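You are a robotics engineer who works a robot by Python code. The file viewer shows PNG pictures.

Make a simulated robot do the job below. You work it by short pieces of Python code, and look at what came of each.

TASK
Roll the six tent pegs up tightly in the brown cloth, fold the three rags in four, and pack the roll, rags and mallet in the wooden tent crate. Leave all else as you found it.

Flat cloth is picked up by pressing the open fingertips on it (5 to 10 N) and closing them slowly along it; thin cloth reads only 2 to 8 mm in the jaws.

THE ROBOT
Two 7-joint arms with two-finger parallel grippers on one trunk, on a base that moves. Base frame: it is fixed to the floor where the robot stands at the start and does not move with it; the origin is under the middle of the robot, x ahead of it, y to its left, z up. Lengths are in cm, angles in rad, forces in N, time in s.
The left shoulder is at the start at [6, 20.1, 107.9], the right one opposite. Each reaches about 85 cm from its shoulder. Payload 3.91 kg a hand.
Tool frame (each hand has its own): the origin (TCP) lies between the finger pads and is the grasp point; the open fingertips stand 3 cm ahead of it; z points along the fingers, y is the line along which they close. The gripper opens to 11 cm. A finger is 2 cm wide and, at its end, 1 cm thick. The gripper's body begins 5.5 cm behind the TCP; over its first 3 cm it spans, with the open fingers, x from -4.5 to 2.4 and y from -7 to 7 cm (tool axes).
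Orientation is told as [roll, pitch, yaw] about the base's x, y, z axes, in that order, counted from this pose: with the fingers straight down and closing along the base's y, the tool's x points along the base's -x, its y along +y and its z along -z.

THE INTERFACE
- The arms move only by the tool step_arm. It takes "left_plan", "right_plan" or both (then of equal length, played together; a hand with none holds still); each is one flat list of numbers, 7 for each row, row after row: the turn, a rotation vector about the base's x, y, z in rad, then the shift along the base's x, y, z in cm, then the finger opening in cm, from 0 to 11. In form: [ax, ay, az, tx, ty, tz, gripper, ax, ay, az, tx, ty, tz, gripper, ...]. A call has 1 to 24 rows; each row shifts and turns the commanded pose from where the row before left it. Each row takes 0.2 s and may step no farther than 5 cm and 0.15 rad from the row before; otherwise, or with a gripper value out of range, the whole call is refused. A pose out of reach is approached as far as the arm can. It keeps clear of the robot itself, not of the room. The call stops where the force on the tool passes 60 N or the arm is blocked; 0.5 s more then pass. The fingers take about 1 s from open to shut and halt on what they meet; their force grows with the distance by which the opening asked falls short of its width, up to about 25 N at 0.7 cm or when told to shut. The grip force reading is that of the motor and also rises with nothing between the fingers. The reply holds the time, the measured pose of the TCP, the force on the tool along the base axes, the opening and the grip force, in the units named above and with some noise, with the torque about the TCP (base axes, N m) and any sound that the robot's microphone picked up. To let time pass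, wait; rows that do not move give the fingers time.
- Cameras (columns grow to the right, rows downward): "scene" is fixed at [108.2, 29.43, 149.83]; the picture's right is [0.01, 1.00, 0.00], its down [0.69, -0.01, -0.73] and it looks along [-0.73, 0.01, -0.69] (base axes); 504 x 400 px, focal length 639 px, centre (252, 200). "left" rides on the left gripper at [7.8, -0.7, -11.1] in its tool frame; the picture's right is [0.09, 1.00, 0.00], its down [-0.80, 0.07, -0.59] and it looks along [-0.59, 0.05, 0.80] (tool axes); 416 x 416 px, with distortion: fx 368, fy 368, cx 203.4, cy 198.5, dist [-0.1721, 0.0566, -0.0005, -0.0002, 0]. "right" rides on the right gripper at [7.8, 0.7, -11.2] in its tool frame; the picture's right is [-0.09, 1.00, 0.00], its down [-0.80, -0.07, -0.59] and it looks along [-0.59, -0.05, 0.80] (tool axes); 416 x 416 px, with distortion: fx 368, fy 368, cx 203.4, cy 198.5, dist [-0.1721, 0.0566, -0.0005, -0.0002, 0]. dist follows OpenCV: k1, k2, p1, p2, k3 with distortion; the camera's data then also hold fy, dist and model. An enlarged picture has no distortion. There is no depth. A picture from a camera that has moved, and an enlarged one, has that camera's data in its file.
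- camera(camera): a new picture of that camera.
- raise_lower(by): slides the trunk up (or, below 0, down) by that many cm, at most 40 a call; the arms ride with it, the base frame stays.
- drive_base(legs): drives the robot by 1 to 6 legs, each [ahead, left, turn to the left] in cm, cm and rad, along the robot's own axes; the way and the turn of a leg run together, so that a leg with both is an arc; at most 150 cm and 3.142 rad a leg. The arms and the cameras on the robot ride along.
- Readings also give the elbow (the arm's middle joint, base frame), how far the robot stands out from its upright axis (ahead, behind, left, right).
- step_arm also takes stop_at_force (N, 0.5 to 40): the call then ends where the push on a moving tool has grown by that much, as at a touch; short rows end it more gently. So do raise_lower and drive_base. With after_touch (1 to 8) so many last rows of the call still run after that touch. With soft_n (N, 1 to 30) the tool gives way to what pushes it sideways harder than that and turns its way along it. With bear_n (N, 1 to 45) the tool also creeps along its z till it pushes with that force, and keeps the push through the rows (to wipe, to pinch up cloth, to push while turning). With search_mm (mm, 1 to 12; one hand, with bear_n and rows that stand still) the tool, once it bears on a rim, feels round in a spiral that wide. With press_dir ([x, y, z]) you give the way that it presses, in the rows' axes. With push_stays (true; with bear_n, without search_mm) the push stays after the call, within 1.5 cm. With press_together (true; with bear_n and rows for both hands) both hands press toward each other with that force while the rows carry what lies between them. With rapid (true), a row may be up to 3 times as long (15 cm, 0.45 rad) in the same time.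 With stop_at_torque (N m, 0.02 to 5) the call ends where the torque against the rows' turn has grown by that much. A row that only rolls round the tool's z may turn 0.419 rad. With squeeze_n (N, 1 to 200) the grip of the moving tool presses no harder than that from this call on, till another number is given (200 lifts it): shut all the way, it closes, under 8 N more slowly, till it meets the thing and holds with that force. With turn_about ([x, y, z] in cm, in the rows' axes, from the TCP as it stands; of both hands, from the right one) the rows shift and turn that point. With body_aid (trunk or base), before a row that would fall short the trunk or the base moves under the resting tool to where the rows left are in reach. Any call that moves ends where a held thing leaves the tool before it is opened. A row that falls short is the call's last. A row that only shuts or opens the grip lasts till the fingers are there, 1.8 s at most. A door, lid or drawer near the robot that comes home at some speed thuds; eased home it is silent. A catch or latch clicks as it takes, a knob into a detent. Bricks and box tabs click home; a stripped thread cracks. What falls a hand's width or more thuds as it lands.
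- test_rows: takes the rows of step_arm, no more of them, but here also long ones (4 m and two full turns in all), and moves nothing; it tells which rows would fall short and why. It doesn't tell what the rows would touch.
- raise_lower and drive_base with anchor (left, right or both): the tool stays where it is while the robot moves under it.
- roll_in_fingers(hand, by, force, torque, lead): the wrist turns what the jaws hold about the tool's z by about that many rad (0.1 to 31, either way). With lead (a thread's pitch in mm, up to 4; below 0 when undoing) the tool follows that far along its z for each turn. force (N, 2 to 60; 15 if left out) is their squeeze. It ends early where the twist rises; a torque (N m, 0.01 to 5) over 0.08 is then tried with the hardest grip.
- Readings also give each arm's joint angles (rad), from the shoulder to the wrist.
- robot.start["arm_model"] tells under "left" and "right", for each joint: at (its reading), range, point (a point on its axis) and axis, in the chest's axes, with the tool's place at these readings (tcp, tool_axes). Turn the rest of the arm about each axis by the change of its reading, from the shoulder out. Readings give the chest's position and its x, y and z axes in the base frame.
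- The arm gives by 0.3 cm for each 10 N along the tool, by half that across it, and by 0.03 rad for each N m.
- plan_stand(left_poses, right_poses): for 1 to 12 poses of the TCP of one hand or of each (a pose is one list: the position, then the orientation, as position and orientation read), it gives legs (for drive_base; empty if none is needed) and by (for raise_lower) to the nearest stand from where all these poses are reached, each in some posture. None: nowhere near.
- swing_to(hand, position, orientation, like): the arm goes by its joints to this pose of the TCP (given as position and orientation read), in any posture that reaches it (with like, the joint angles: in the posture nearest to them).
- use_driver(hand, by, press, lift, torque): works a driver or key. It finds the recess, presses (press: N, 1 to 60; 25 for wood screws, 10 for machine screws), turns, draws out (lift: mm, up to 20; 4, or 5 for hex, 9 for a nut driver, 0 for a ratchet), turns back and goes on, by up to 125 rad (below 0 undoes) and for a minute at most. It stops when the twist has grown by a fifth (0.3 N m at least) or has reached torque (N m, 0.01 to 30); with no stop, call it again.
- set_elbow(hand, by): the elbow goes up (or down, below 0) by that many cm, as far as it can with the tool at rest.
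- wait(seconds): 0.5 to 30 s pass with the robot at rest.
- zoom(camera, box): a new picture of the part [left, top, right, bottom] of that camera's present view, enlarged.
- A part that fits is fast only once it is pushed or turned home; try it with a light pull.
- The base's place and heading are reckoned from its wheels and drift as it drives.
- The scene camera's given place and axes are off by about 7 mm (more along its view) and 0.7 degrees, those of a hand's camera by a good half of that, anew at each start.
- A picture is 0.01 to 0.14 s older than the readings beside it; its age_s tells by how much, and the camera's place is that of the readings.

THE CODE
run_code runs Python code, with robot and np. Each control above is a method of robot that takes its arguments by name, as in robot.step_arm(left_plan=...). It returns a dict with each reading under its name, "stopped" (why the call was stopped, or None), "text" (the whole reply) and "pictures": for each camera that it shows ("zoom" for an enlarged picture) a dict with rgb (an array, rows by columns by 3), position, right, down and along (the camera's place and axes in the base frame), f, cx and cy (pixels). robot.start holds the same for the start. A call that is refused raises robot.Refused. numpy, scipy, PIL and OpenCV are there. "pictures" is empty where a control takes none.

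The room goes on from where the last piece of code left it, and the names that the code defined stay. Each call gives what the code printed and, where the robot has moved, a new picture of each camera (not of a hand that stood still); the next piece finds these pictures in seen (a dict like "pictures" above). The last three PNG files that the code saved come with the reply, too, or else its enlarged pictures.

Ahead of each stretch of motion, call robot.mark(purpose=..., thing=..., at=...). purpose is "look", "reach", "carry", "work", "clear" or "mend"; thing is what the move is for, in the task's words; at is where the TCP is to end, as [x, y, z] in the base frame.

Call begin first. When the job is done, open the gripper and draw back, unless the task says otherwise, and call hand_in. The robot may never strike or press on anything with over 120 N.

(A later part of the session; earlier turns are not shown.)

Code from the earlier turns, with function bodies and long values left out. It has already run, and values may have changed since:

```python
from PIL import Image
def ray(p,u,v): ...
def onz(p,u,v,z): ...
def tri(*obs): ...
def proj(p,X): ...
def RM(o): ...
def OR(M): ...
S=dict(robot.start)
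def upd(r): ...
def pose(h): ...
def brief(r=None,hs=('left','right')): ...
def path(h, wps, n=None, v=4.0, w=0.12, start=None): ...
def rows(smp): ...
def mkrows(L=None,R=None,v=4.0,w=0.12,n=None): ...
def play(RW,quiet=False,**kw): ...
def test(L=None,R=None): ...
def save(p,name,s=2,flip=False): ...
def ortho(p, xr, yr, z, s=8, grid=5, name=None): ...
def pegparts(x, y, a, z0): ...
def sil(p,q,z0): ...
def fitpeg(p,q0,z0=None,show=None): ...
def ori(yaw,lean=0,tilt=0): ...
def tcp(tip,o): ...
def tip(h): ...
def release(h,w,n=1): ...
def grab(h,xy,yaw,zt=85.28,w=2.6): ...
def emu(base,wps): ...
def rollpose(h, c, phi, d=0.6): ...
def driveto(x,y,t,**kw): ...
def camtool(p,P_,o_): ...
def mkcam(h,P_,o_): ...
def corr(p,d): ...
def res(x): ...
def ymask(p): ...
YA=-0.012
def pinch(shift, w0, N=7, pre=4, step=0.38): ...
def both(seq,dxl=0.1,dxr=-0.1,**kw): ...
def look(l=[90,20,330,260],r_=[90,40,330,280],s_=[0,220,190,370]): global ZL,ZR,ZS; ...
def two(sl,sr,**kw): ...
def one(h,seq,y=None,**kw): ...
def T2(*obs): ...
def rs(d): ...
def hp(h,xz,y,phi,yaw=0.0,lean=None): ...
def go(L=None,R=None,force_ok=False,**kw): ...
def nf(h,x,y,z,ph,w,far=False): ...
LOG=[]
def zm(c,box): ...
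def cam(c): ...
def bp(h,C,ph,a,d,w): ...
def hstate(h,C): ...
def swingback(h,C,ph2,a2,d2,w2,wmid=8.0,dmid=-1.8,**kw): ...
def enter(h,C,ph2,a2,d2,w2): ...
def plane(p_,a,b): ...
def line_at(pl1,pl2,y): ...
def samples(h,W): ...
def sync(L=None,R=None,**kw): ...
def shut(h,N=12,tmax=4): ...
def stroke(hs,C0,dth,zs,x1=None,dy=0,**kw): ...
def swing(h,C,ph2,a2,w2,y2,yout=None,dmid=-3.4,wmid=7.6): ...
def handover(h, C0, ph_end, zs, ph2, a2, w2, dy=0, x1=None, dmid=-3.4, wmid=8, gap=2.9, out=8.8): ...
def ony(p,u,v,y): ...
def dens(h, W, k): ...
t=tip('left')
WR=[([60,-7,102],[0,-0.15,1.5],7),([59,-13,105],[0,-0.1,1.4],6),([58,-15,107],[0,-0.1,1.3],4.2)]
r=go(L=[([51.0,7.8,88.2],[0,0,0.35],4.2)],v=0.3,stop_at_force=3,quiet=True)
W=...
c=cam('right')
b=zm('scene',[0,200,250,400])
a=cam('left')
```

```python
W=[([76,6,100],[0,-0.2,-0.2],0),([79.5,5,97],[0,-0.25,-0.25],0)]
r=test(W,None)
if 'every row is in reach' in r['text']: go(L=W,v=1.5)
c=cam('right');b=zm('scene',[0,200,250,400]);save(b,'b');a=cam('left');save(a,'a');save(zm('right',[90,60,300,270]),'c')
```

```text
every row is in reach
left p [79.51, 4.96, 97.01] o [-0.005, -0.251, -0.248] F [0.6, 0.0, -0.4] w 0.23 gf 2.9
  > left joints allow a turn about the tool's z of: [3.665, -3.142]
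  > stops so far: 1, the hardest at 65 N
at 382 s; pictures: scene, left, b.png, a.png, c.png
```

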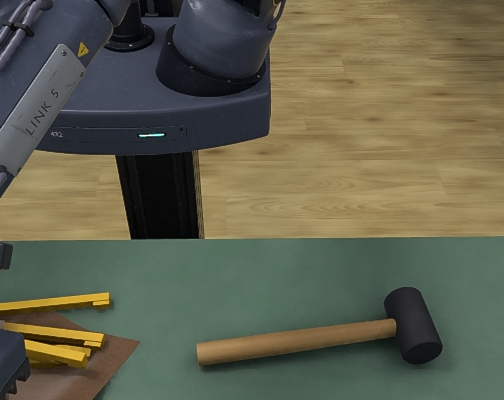

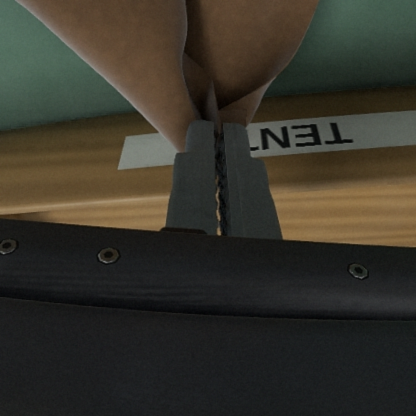

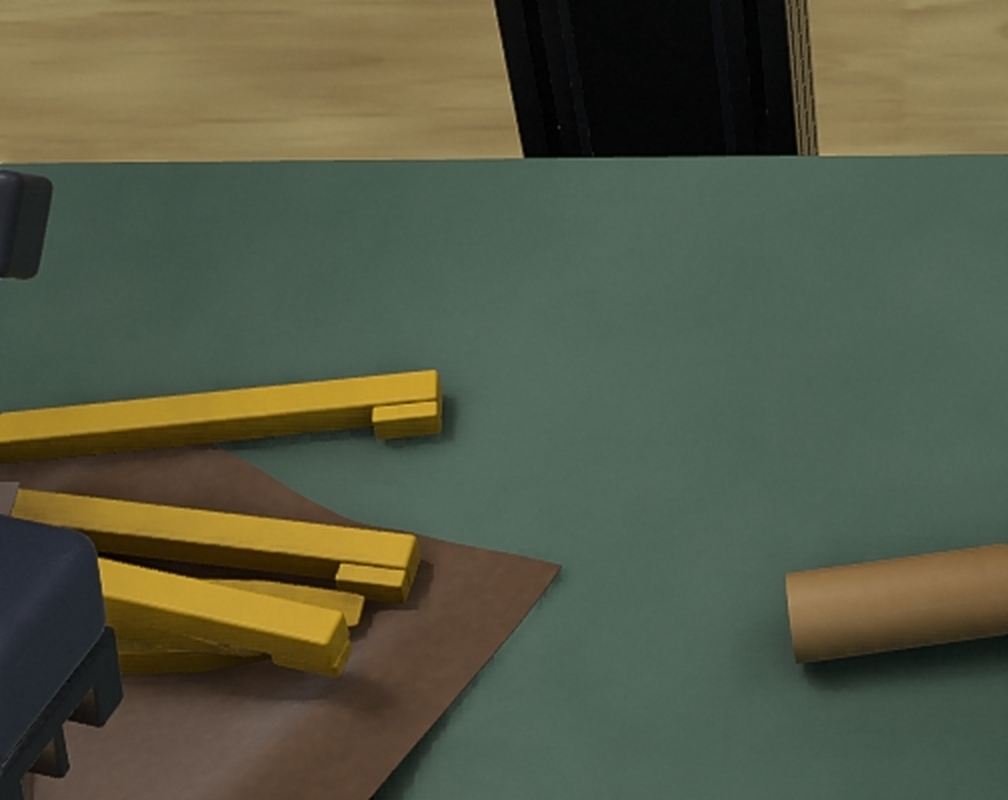

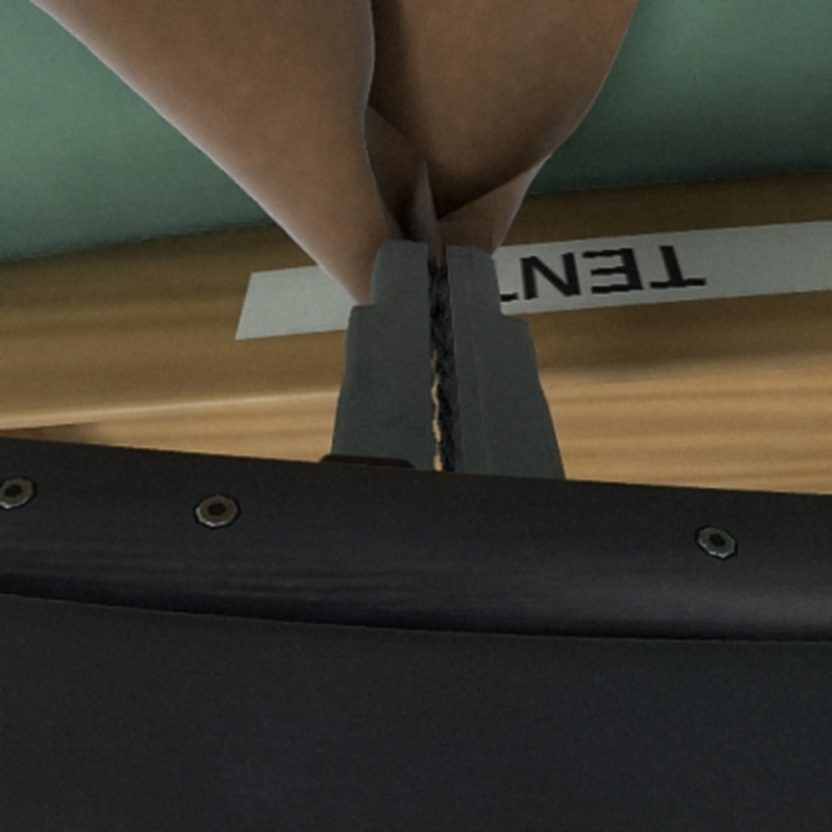

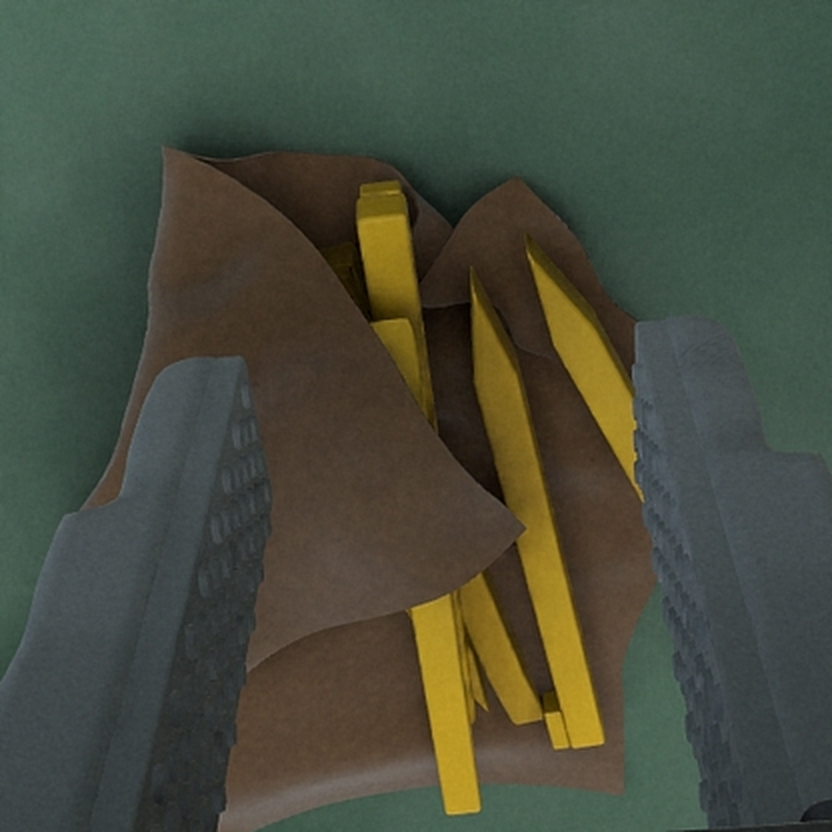

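```python
ZR=LOG[-1][2]
print(T2((ZR,525,528),(b,18,484)))
for z in (88,90,92): print(z,onz(ZR,262,264,z),onz(ZR,82,74,z-2))
ortho(c,(48,82),(-20,20),86.3,24,name='a')
print(pose('left'),pose('right'))
```

```text
(array([61.463,  1.028, 88.014]), [0.09, 0.09])
88 [61.428  1.106 88.   ] [ 66.052 -11.609  86.   ]
90 [60.969 -0.615 90.   ] [ 65.324 -12.397  88.   ]
92 [60.511 -2.337 92.   ] [ 64.596 -13.184  90.   ]
(array([79.51,  4.96, 97.01]), array([-0.005, -0.251, -0.248])) (array([ 57.94, -15.02, 106.94]), array([ 0.002, -0.103,  1.306]))
at 382 s; pictures: a.png
```

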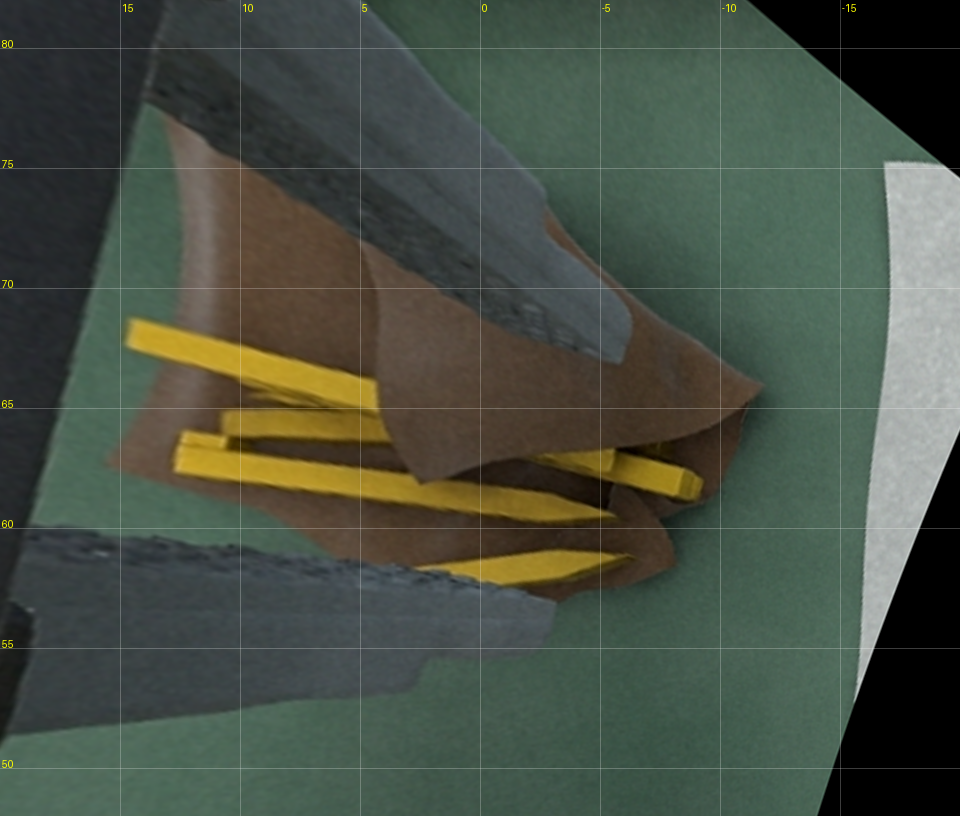

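```python
W=[([75,5,104],[0,-0.35,-0.2],0),([70.5,4.5,110],[0,-0.45,-0.15],0),([67,4,116],[0,-0.6,-0.1],0)]
r=test(W,None)
if 'every row is in reach' in r['text']: go(L=W,v=1.0)
c=cam('right');b=zm('scene',[0,150,315,400]);save(b,'b');a=cam('left');save(zm('right',[90,60,300,270]),'c')
```

```text
every row is in reach
left p [67.06, 3.87, 115.99] o [0.009, -0.597, -0.101] F [2.0, -0.3, -1.3] w 0.23 gf 3.1
  > left joints allow a turn about the tool's z of: [4.189, -3.142]
  > stops so far: 1, the hardest at 65 N
at 388 s; pictures: scene, left, b.png, c.png
```

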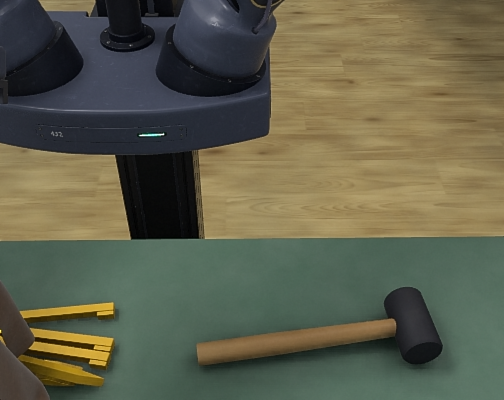

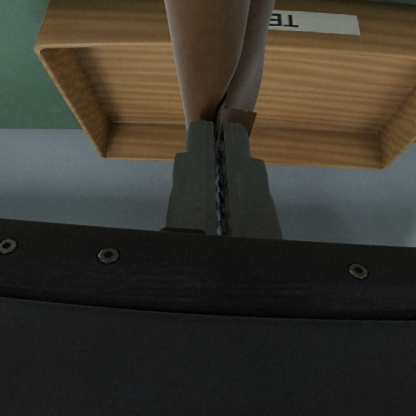

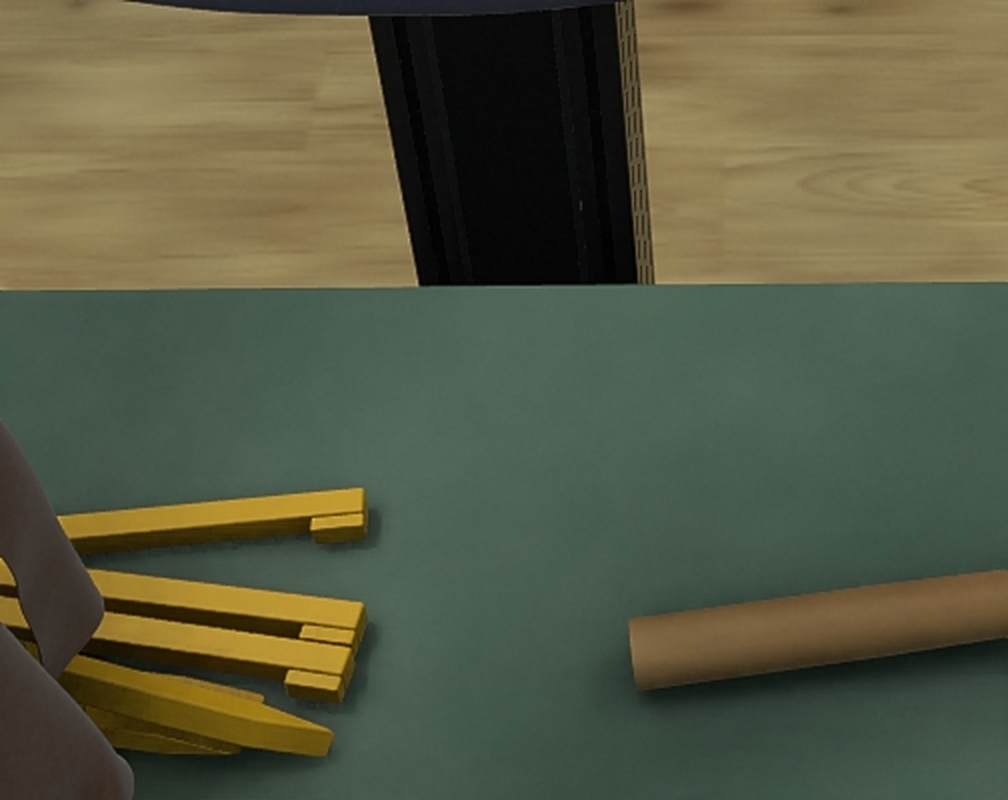

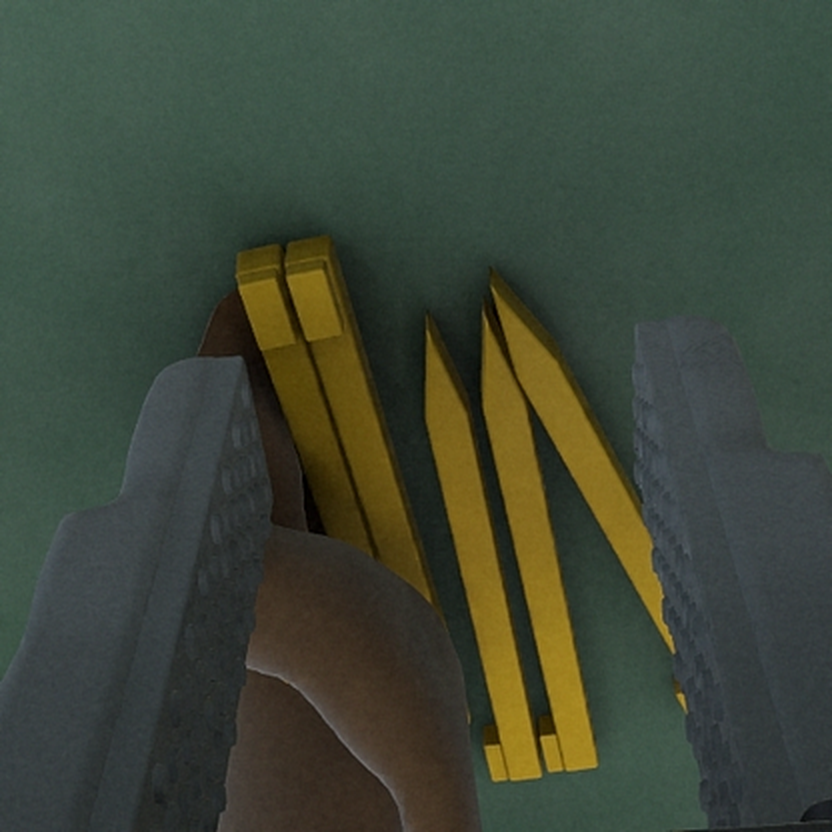

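```python
W=[([68,4.5,122],[0,-0.75,-0.1],0),([69,7,126],[0,-0.85,-0.1],0)]
r=test(W,None)
if 'every row is in reach' in r['text']: go(L=W,v=1.1)
c=cam('right');b=zm('scene',[0,150,315,400]);save(b,'b');a=cam('left');save(zm('right',[90,60,300,270]),'c')
```

```text
every row is in reach
left p [69.03, 7.06, 126.02] o [0.002, -0.848, -0.11] F [2.5, -0.6, -1.8] w 0.23 gf 3.4
  > left joints allow a turn about the tool's z of: [4.189, -3.316]
  > stops so far: 1, the hardest at 65 N
at 393 s; pictures: scene, left, b.png, c.png
```

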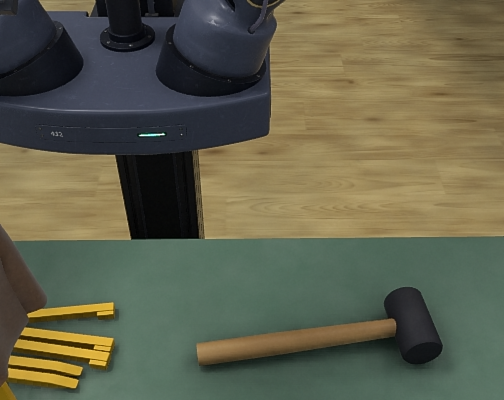

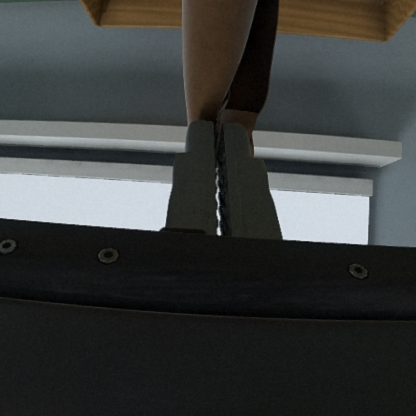

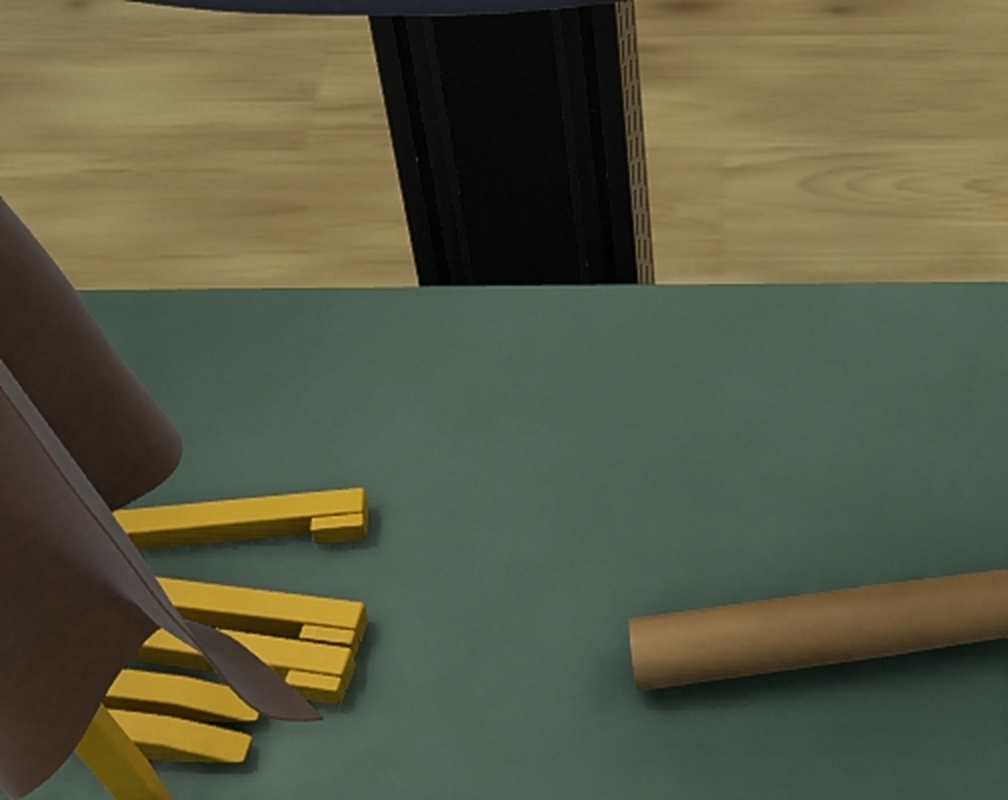

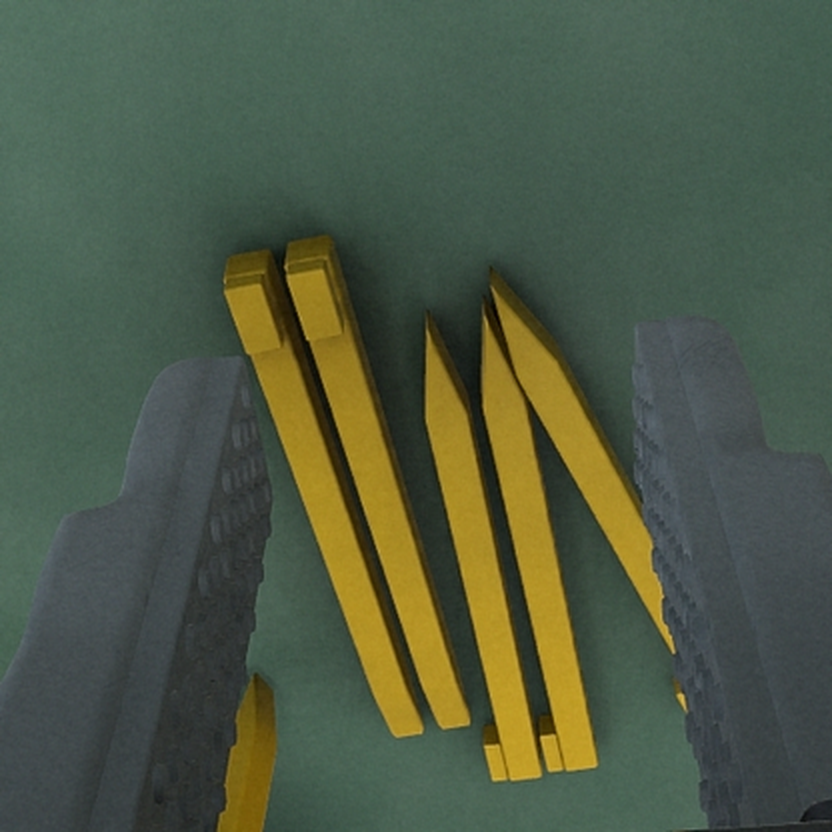

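```python
save(c,'c');b=zm('scene',[0,300,126,400]);save(b,'b');save(zm('right',[100,180,220,300]),'a')
print(onz(ZR,129,337,85.3),T2((ZR,258,675),(LOG[-4][2],170,800)))
```

```text
[72.318  6.4   85.3  ] (array([ 58.339,  -4.481, 118.644]), [15.2, 15.2])
at 396 s; pictures: c.png, b.png, a.png
```

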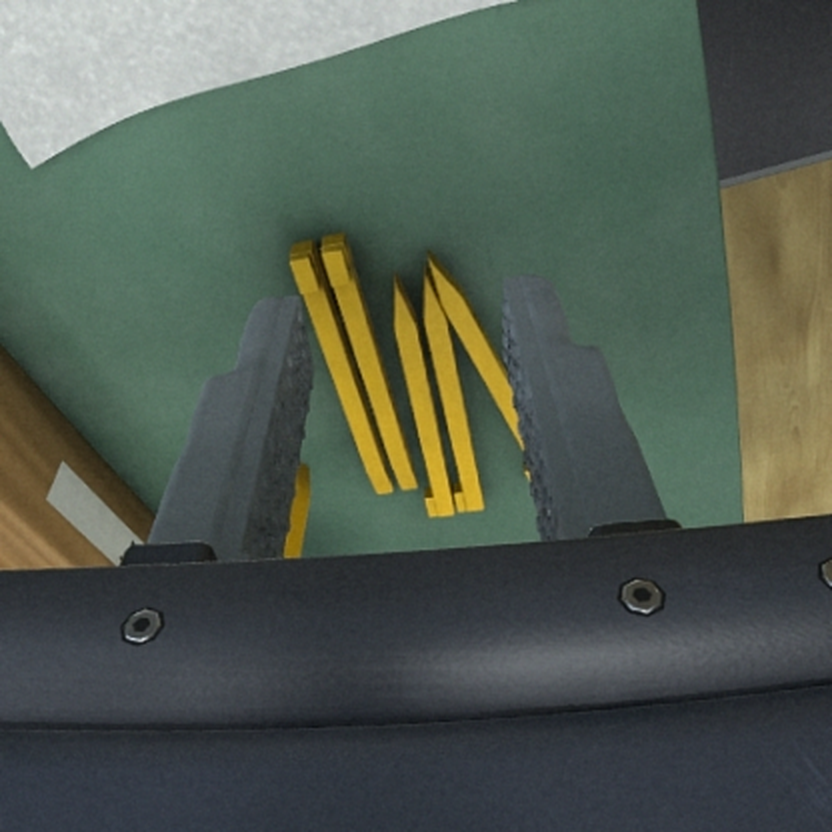

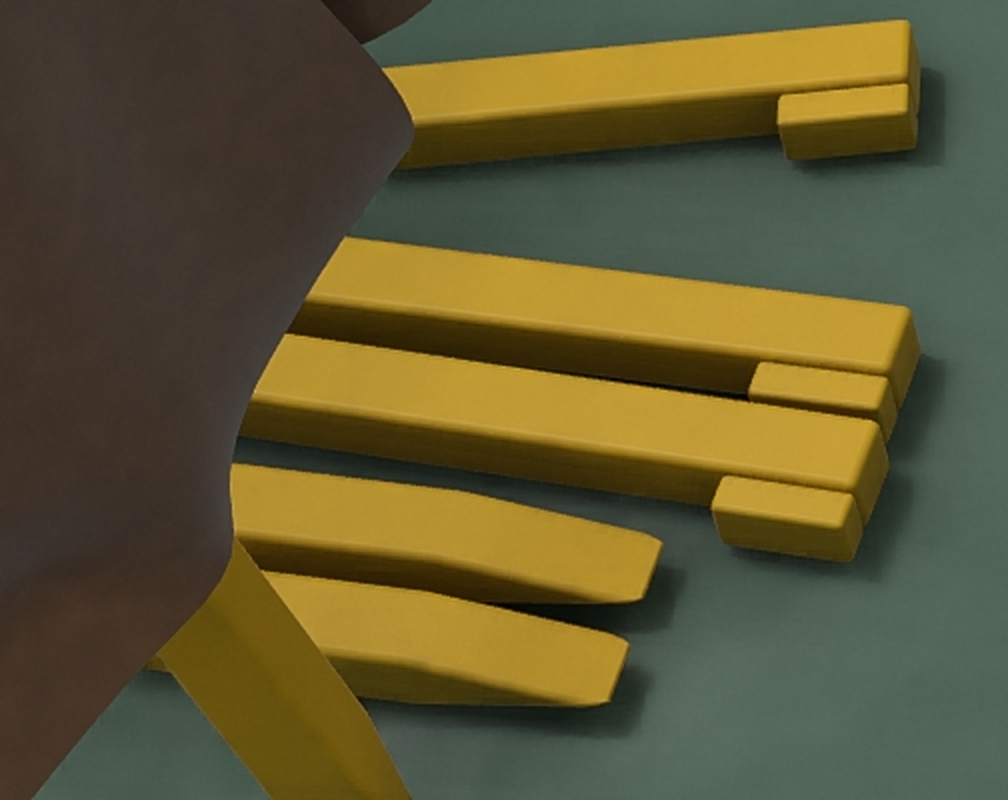

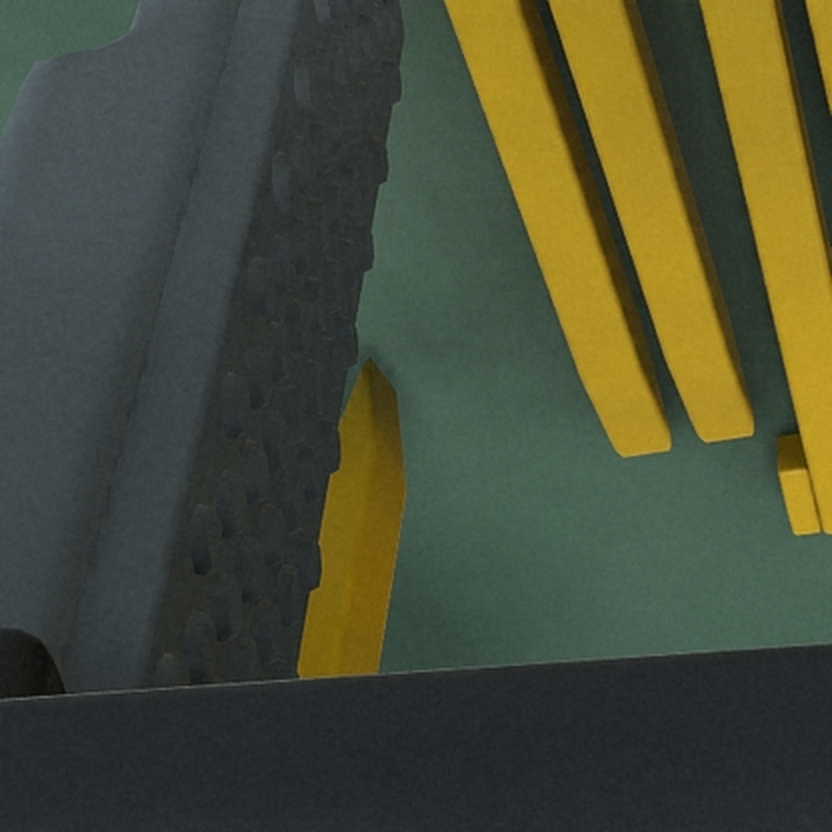

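```python
robot.mark(purpose='mend',thing='tent peg caught in the cloth',at=[69,-11,97])
W=[(*hp('right',(63,100.5),-11,0,-0.25,0.7),5),(*hp('right',(68,96.5),-8,0,-0.25,1.33),6)]
r=test(None,W)
if 'every row is in reach' in r['text']:
    go(R=W,v=3,w=0.14)
    c=cam('right');save(c,'c',flip=True)
```

```text
every row is in reach
right p [67.22, -10.81, 97.21] o [-0.007, -1.328, 1.323] F [-0.7, 0.5, 1.7] w 6.0 gf 0.2
  > right joints allow a turn about the tool's z of: [5.585, -1.745]
  > stops so far: 1, the hardest at 65 N
at 399 s; pictures: scene, right, c.png
```

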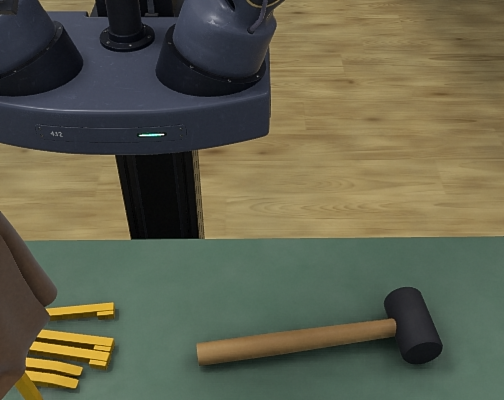

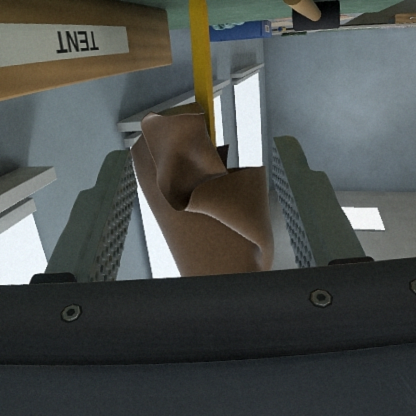

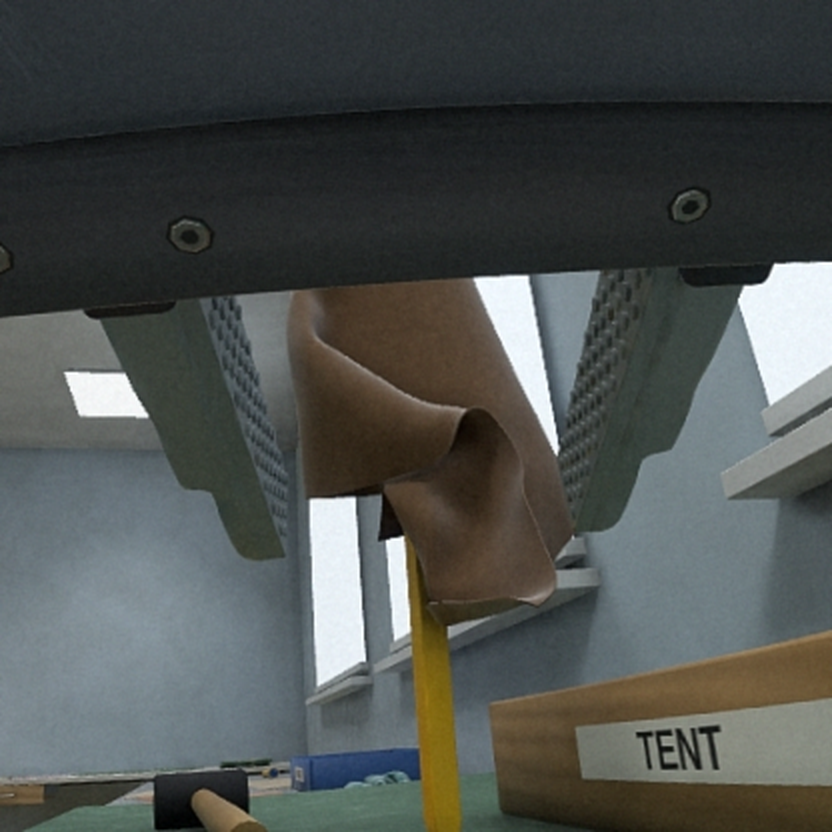

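```python
Z1=zm('right',[125,60,285,220]);im=np.clip(Z1['rgb']/255*1.4,0,1)**0.8
Image.fromarray((im*255).astype('u1')).resize((832,832),Image.LANCZOS).rotate(180).save('a.png')
b=zm('scene',[0,200,126,400]);save(b,'b')
for uv in [(441,828),(433,700),(413,545),(540,603),(432,605),(385,485),(310,495),(575,535),(380,538)]:
    u,v=(832-uv[0])/2,(832-uv[1])/2
    print(uv,ony(c,u,v,6.4),ony(c,u,v,2.0))
print(tip('left'),b['rgb'].shape)
```

```text
(441, 828) [71.928  6.4   88.343] [70.619  2.    88.882]
(433, 700) [72.086  6.4   93.181] [70.752  2.    92.99 ]
(413, 545) [71.834  6.4   99.569] [70.538  2.    98.413]
(540, 603) [77.315  6.4   96.85 ] [75.192  2.    96.105]
(432, 605) [72.42   6.4   96.995] [71.036  2.    96.228]
(385, 485) [ 70.816   6.4   102.249] [ 69.675   2.    100.688]
(310, 495) [ 67.555   6.4   101.778] [ 66.906   2.    100.288]
(575, 535) [79.557  6.4   99.864] [77.096  2.    98.664]
(380, 538) [70.426  6.4   99.894] [69.344  2.    98.689]
[ 71.247   6.812 124.036] (400, 504, 3)
at 401 s; pictures: a.png, b.png
```

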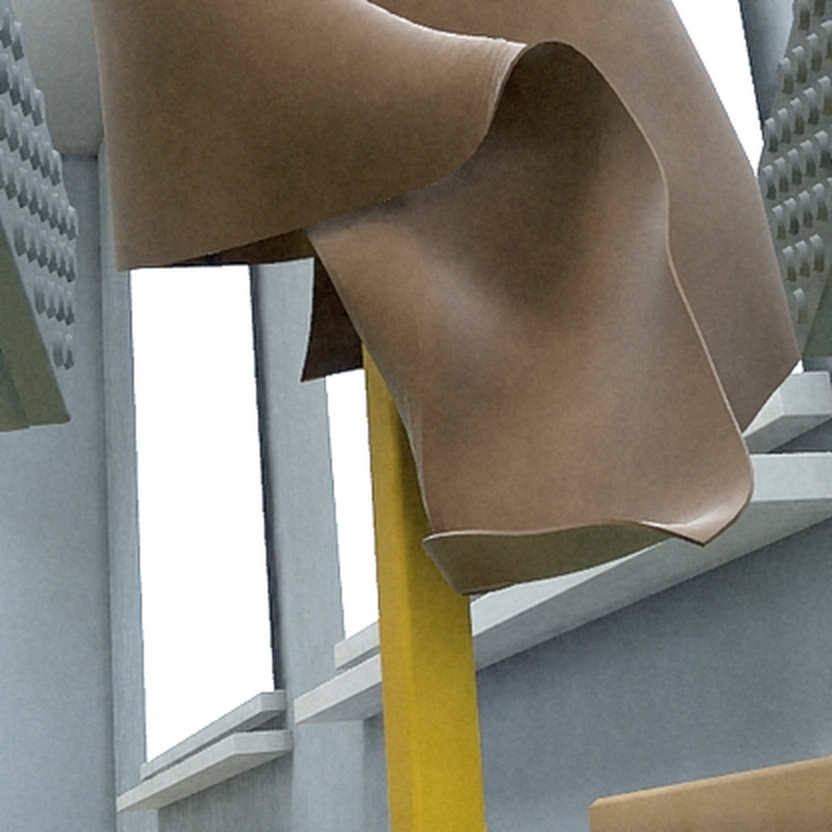

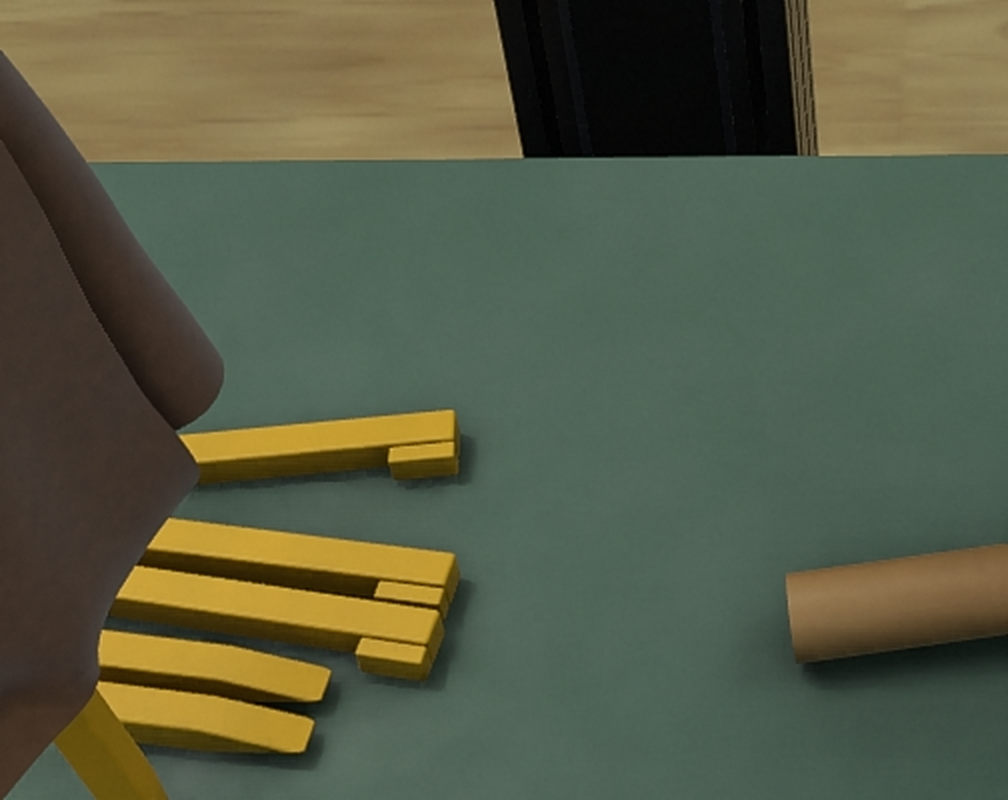

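```python
robot.mark(purpose='mend',thing='tent peg caught in the cloth',at=[75,42,100])
WL=[([70.5,14,125],[0,-0.8,-0.1],0),([72,24,120],[0,-0.7,-0.05],0),([73.5,34,111],[0,-0.55,0],0),([75,42,101],[0,-0.4,0],0)]
WR=[(*hp('right',(68,98),-8,0,-0.2,1.1),6),(*hp('right',(69,99),-6,0,-0.1,0.75),6),(*hp('right',(71,99),0,0,0,0.4),6),(*hp('right',(72.5,98),9,0,0,0.1),6)]
RW={'left':dens('left',WL,5),'right':dens('right',WR,5)}
t=robot.test_rows(**{x+'_plan':[float(v) for row in rw for v in row] for x,rw in RW.items()})['text'];print(t)
if 'every row is in reach' in t:
    play(RW)
    c=cam('right');save(c,'c');a=cam('left');save(a,'a');b=zm('scene',[60,150,375,400]);save(b,'b')
```

```text
every row is in reach
left p [74.97, 42.07, 101.02] o [-0.009, -0.407, 0.01] F [1.5, -0.2, -0.3] w 0.23 gf 3.4
right p [72.58, 8.73, 100.9] o [0.002, -0.101, 1.566] F [-0.1, -0.1, 0.4] w 6.0 gf 0.0
  > left joints allow a turn about the tool's z of: [3.491, -4.014]
  > right joints allow a turn about the tool's z of: [4.712, -2.094]
  > stops so far: 1, the hardest at 65 N
at 406 s; pictures: scene, right, left, c.png, a.png, b.png
```

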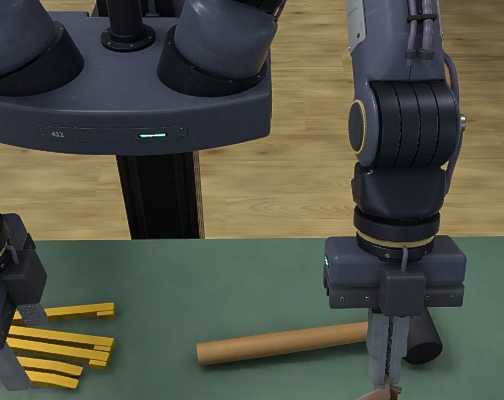

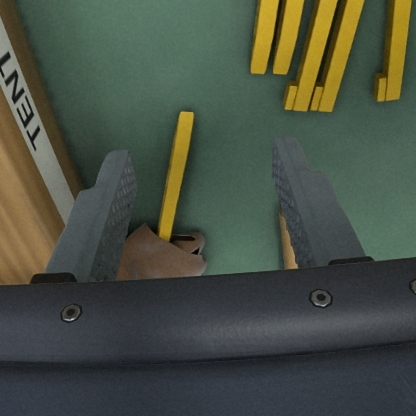

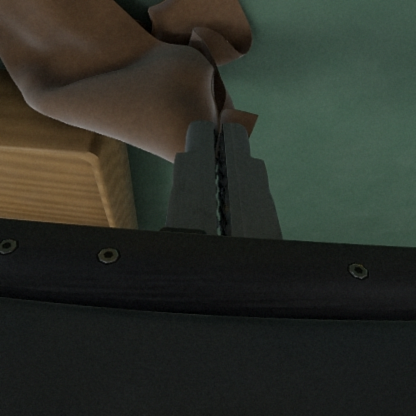

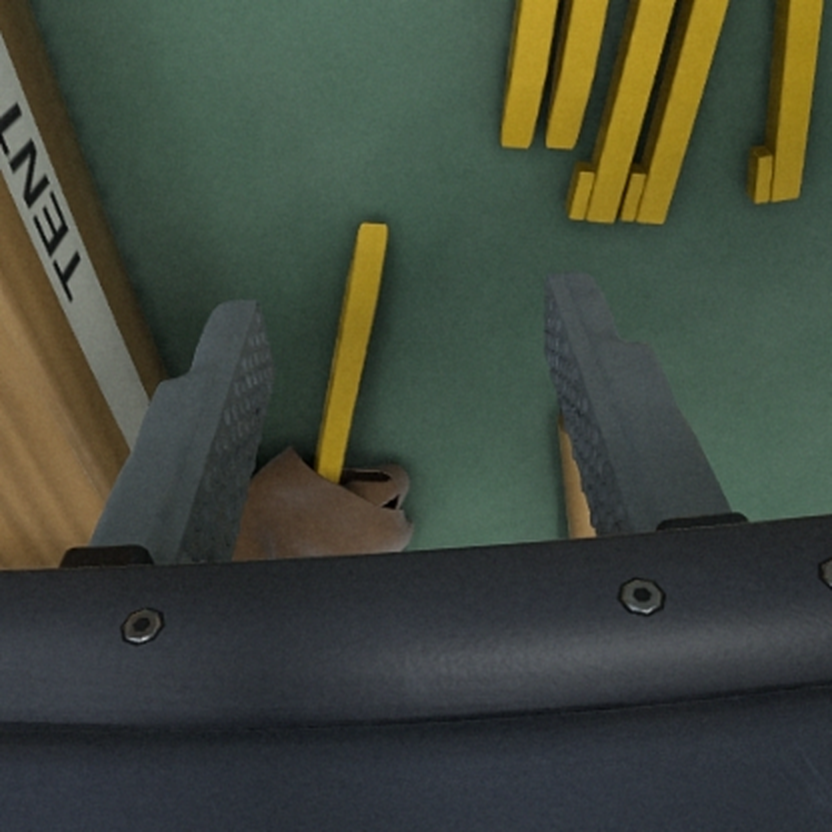

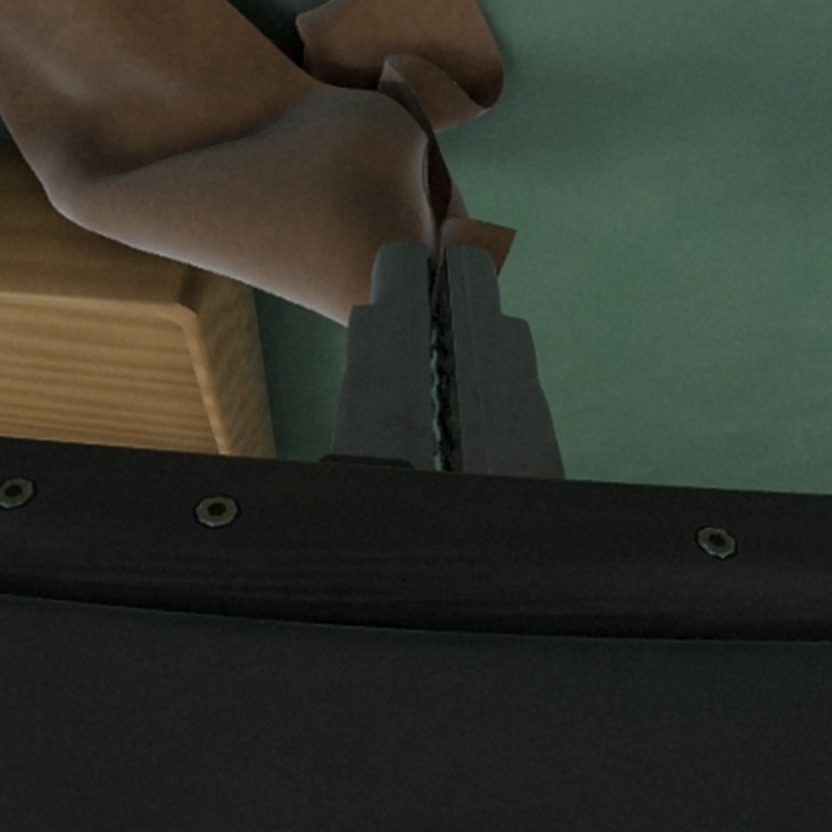

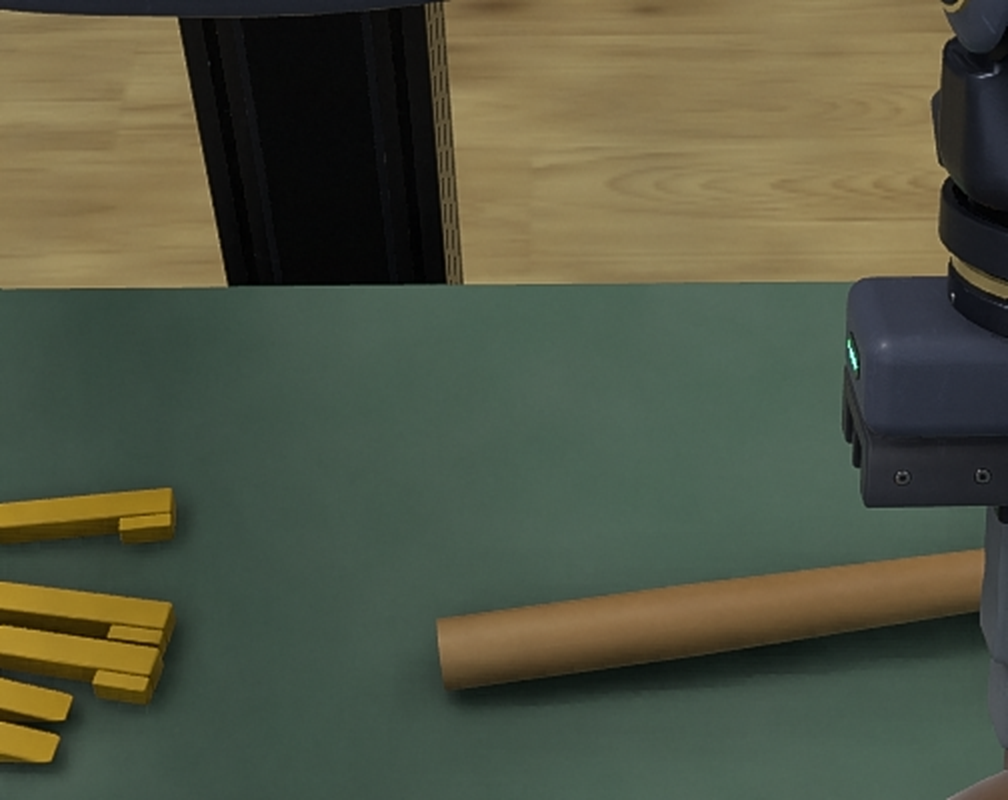

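```python
p0=onz(c,373/2,226/2,85.75);p1=onz(c,329/2,478/2,86.25);u=(p1-p0)[:2];u/=np.linalg.norm(u);print(p0,p1,u)
g_=p0[:2]+7.0*u;ya=np.arctan2(u[1],u[0])-np.pi/2;print(g_,ya)
W=[(*hp('right',(g_[0],88.5),g_[1],0,ya,0.0),3.2),(*hp('right',(g_[0],85.35),g_[1],0,ya,0.0),3.2)]
r=test(None,W)
if 'every row is in reach' in r['text']:
    go(R=W,v=2.2)
    go(R=[(None,None,0)],n=1)
    Z1=zm('right',[90,40,310,260]);save(Z1,'c')
```

```text
[74.107 13.371 85.75 ] [78.073 27.01  86.25 ] [0.279 0.96 ]
[76.061 20.093] -0.2829890652339855
every row is in reach
right p [76.08, 20.1, 88.49] o [0.0, 0.002, 1.286] F [0.1, -0.2, 0.3] w 3.1 gf 0.0
  > right joints allow a turn about the tool's z of: [3.84, -2.269]
  > stops so far: 1, the hardest at 65 N
right p [76.12, 20.11, 88.37] o [0.0, 0.004, 1.286] F [-0.2, -0.2, 0.4] w 1.1 gf 25.3
  > right joints allow a turn about the tool's z of: [3.84, -2.269]
  > stops so far: 1, the hardest at 65 N
at 410 s; pictures: scene, right, c.png
```

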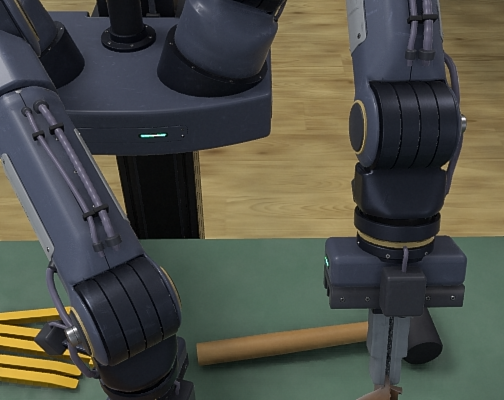

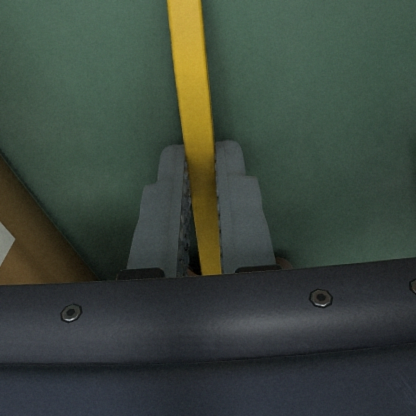

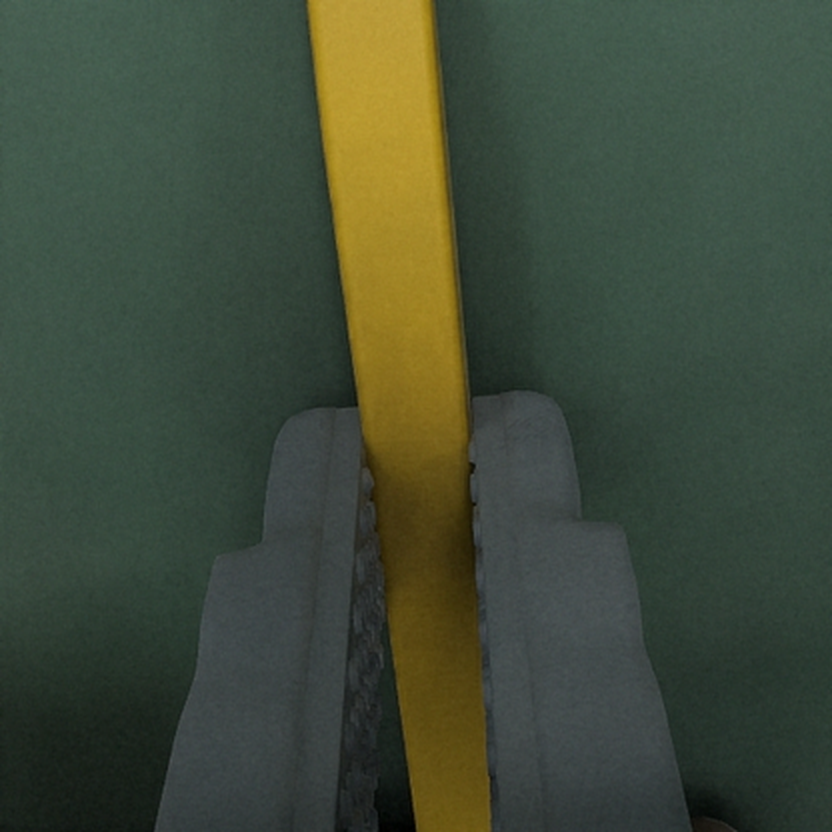

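```python
play({'left':[[0,0,0,0,0,0,0]]},squeeze_n=20)
t=tip('right')
W=[(*hp('right',(t[0]-0.6,87.5),t[1]-2.2,0,ya,0.0),0),(*hp('right',(t[0]-3.6,89.5),t[1]-12.5,0,ya,0.0),0)]
r=go(R=W,v=0.8,stop_at_force=3)
brief()
c=cam('right');save(c,'c');a=cam('left');save(a,'a')
```

```text
left p [74.99, 42.1, 100.98] o [-0.009, -0.405, 0.01] F [1.4, -0.3, -0.4] w 0.2 gf 24.9
  > left joints allow a turn about the tool's z of: [3.491, -4.014]
  > stops so far: 1, the hardest at 65 N
right p [73.06, 9.58, 92.25] o [0.0, -0.002, 1.292] F [-0.1, 2.2, 0.9] w 1.1 gf 25.0
STOPPED: stopped in row 17 (right hand): the force on the tool changed by as much as was asked; the commanded pose now lies on the row's line, as far along as the tool got
  > right joints allow a turn about the tool's z of: [4.363, -2.443]
  > stops so far: 1, the hardest at 65 N
  > stopped in row 17 (right hand): the force on the tool changed by as much as was asked; the commanded pose now lies on the row's line, as far along as the tool got
left p [75.01, 41.95, 100.88] o [-0.007, -0.401, 0.002] F [1.3, -2.7, -1.1] w 0.2 gf 24.9
right p [73.06, 9.58, 92.25] o [0.0, -0.002, 1.292] F [-0.1, 2.2, 0.9] w 1.1 gf 25.0
at 417 s; pictures: scene, right, c.png, a.png
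```

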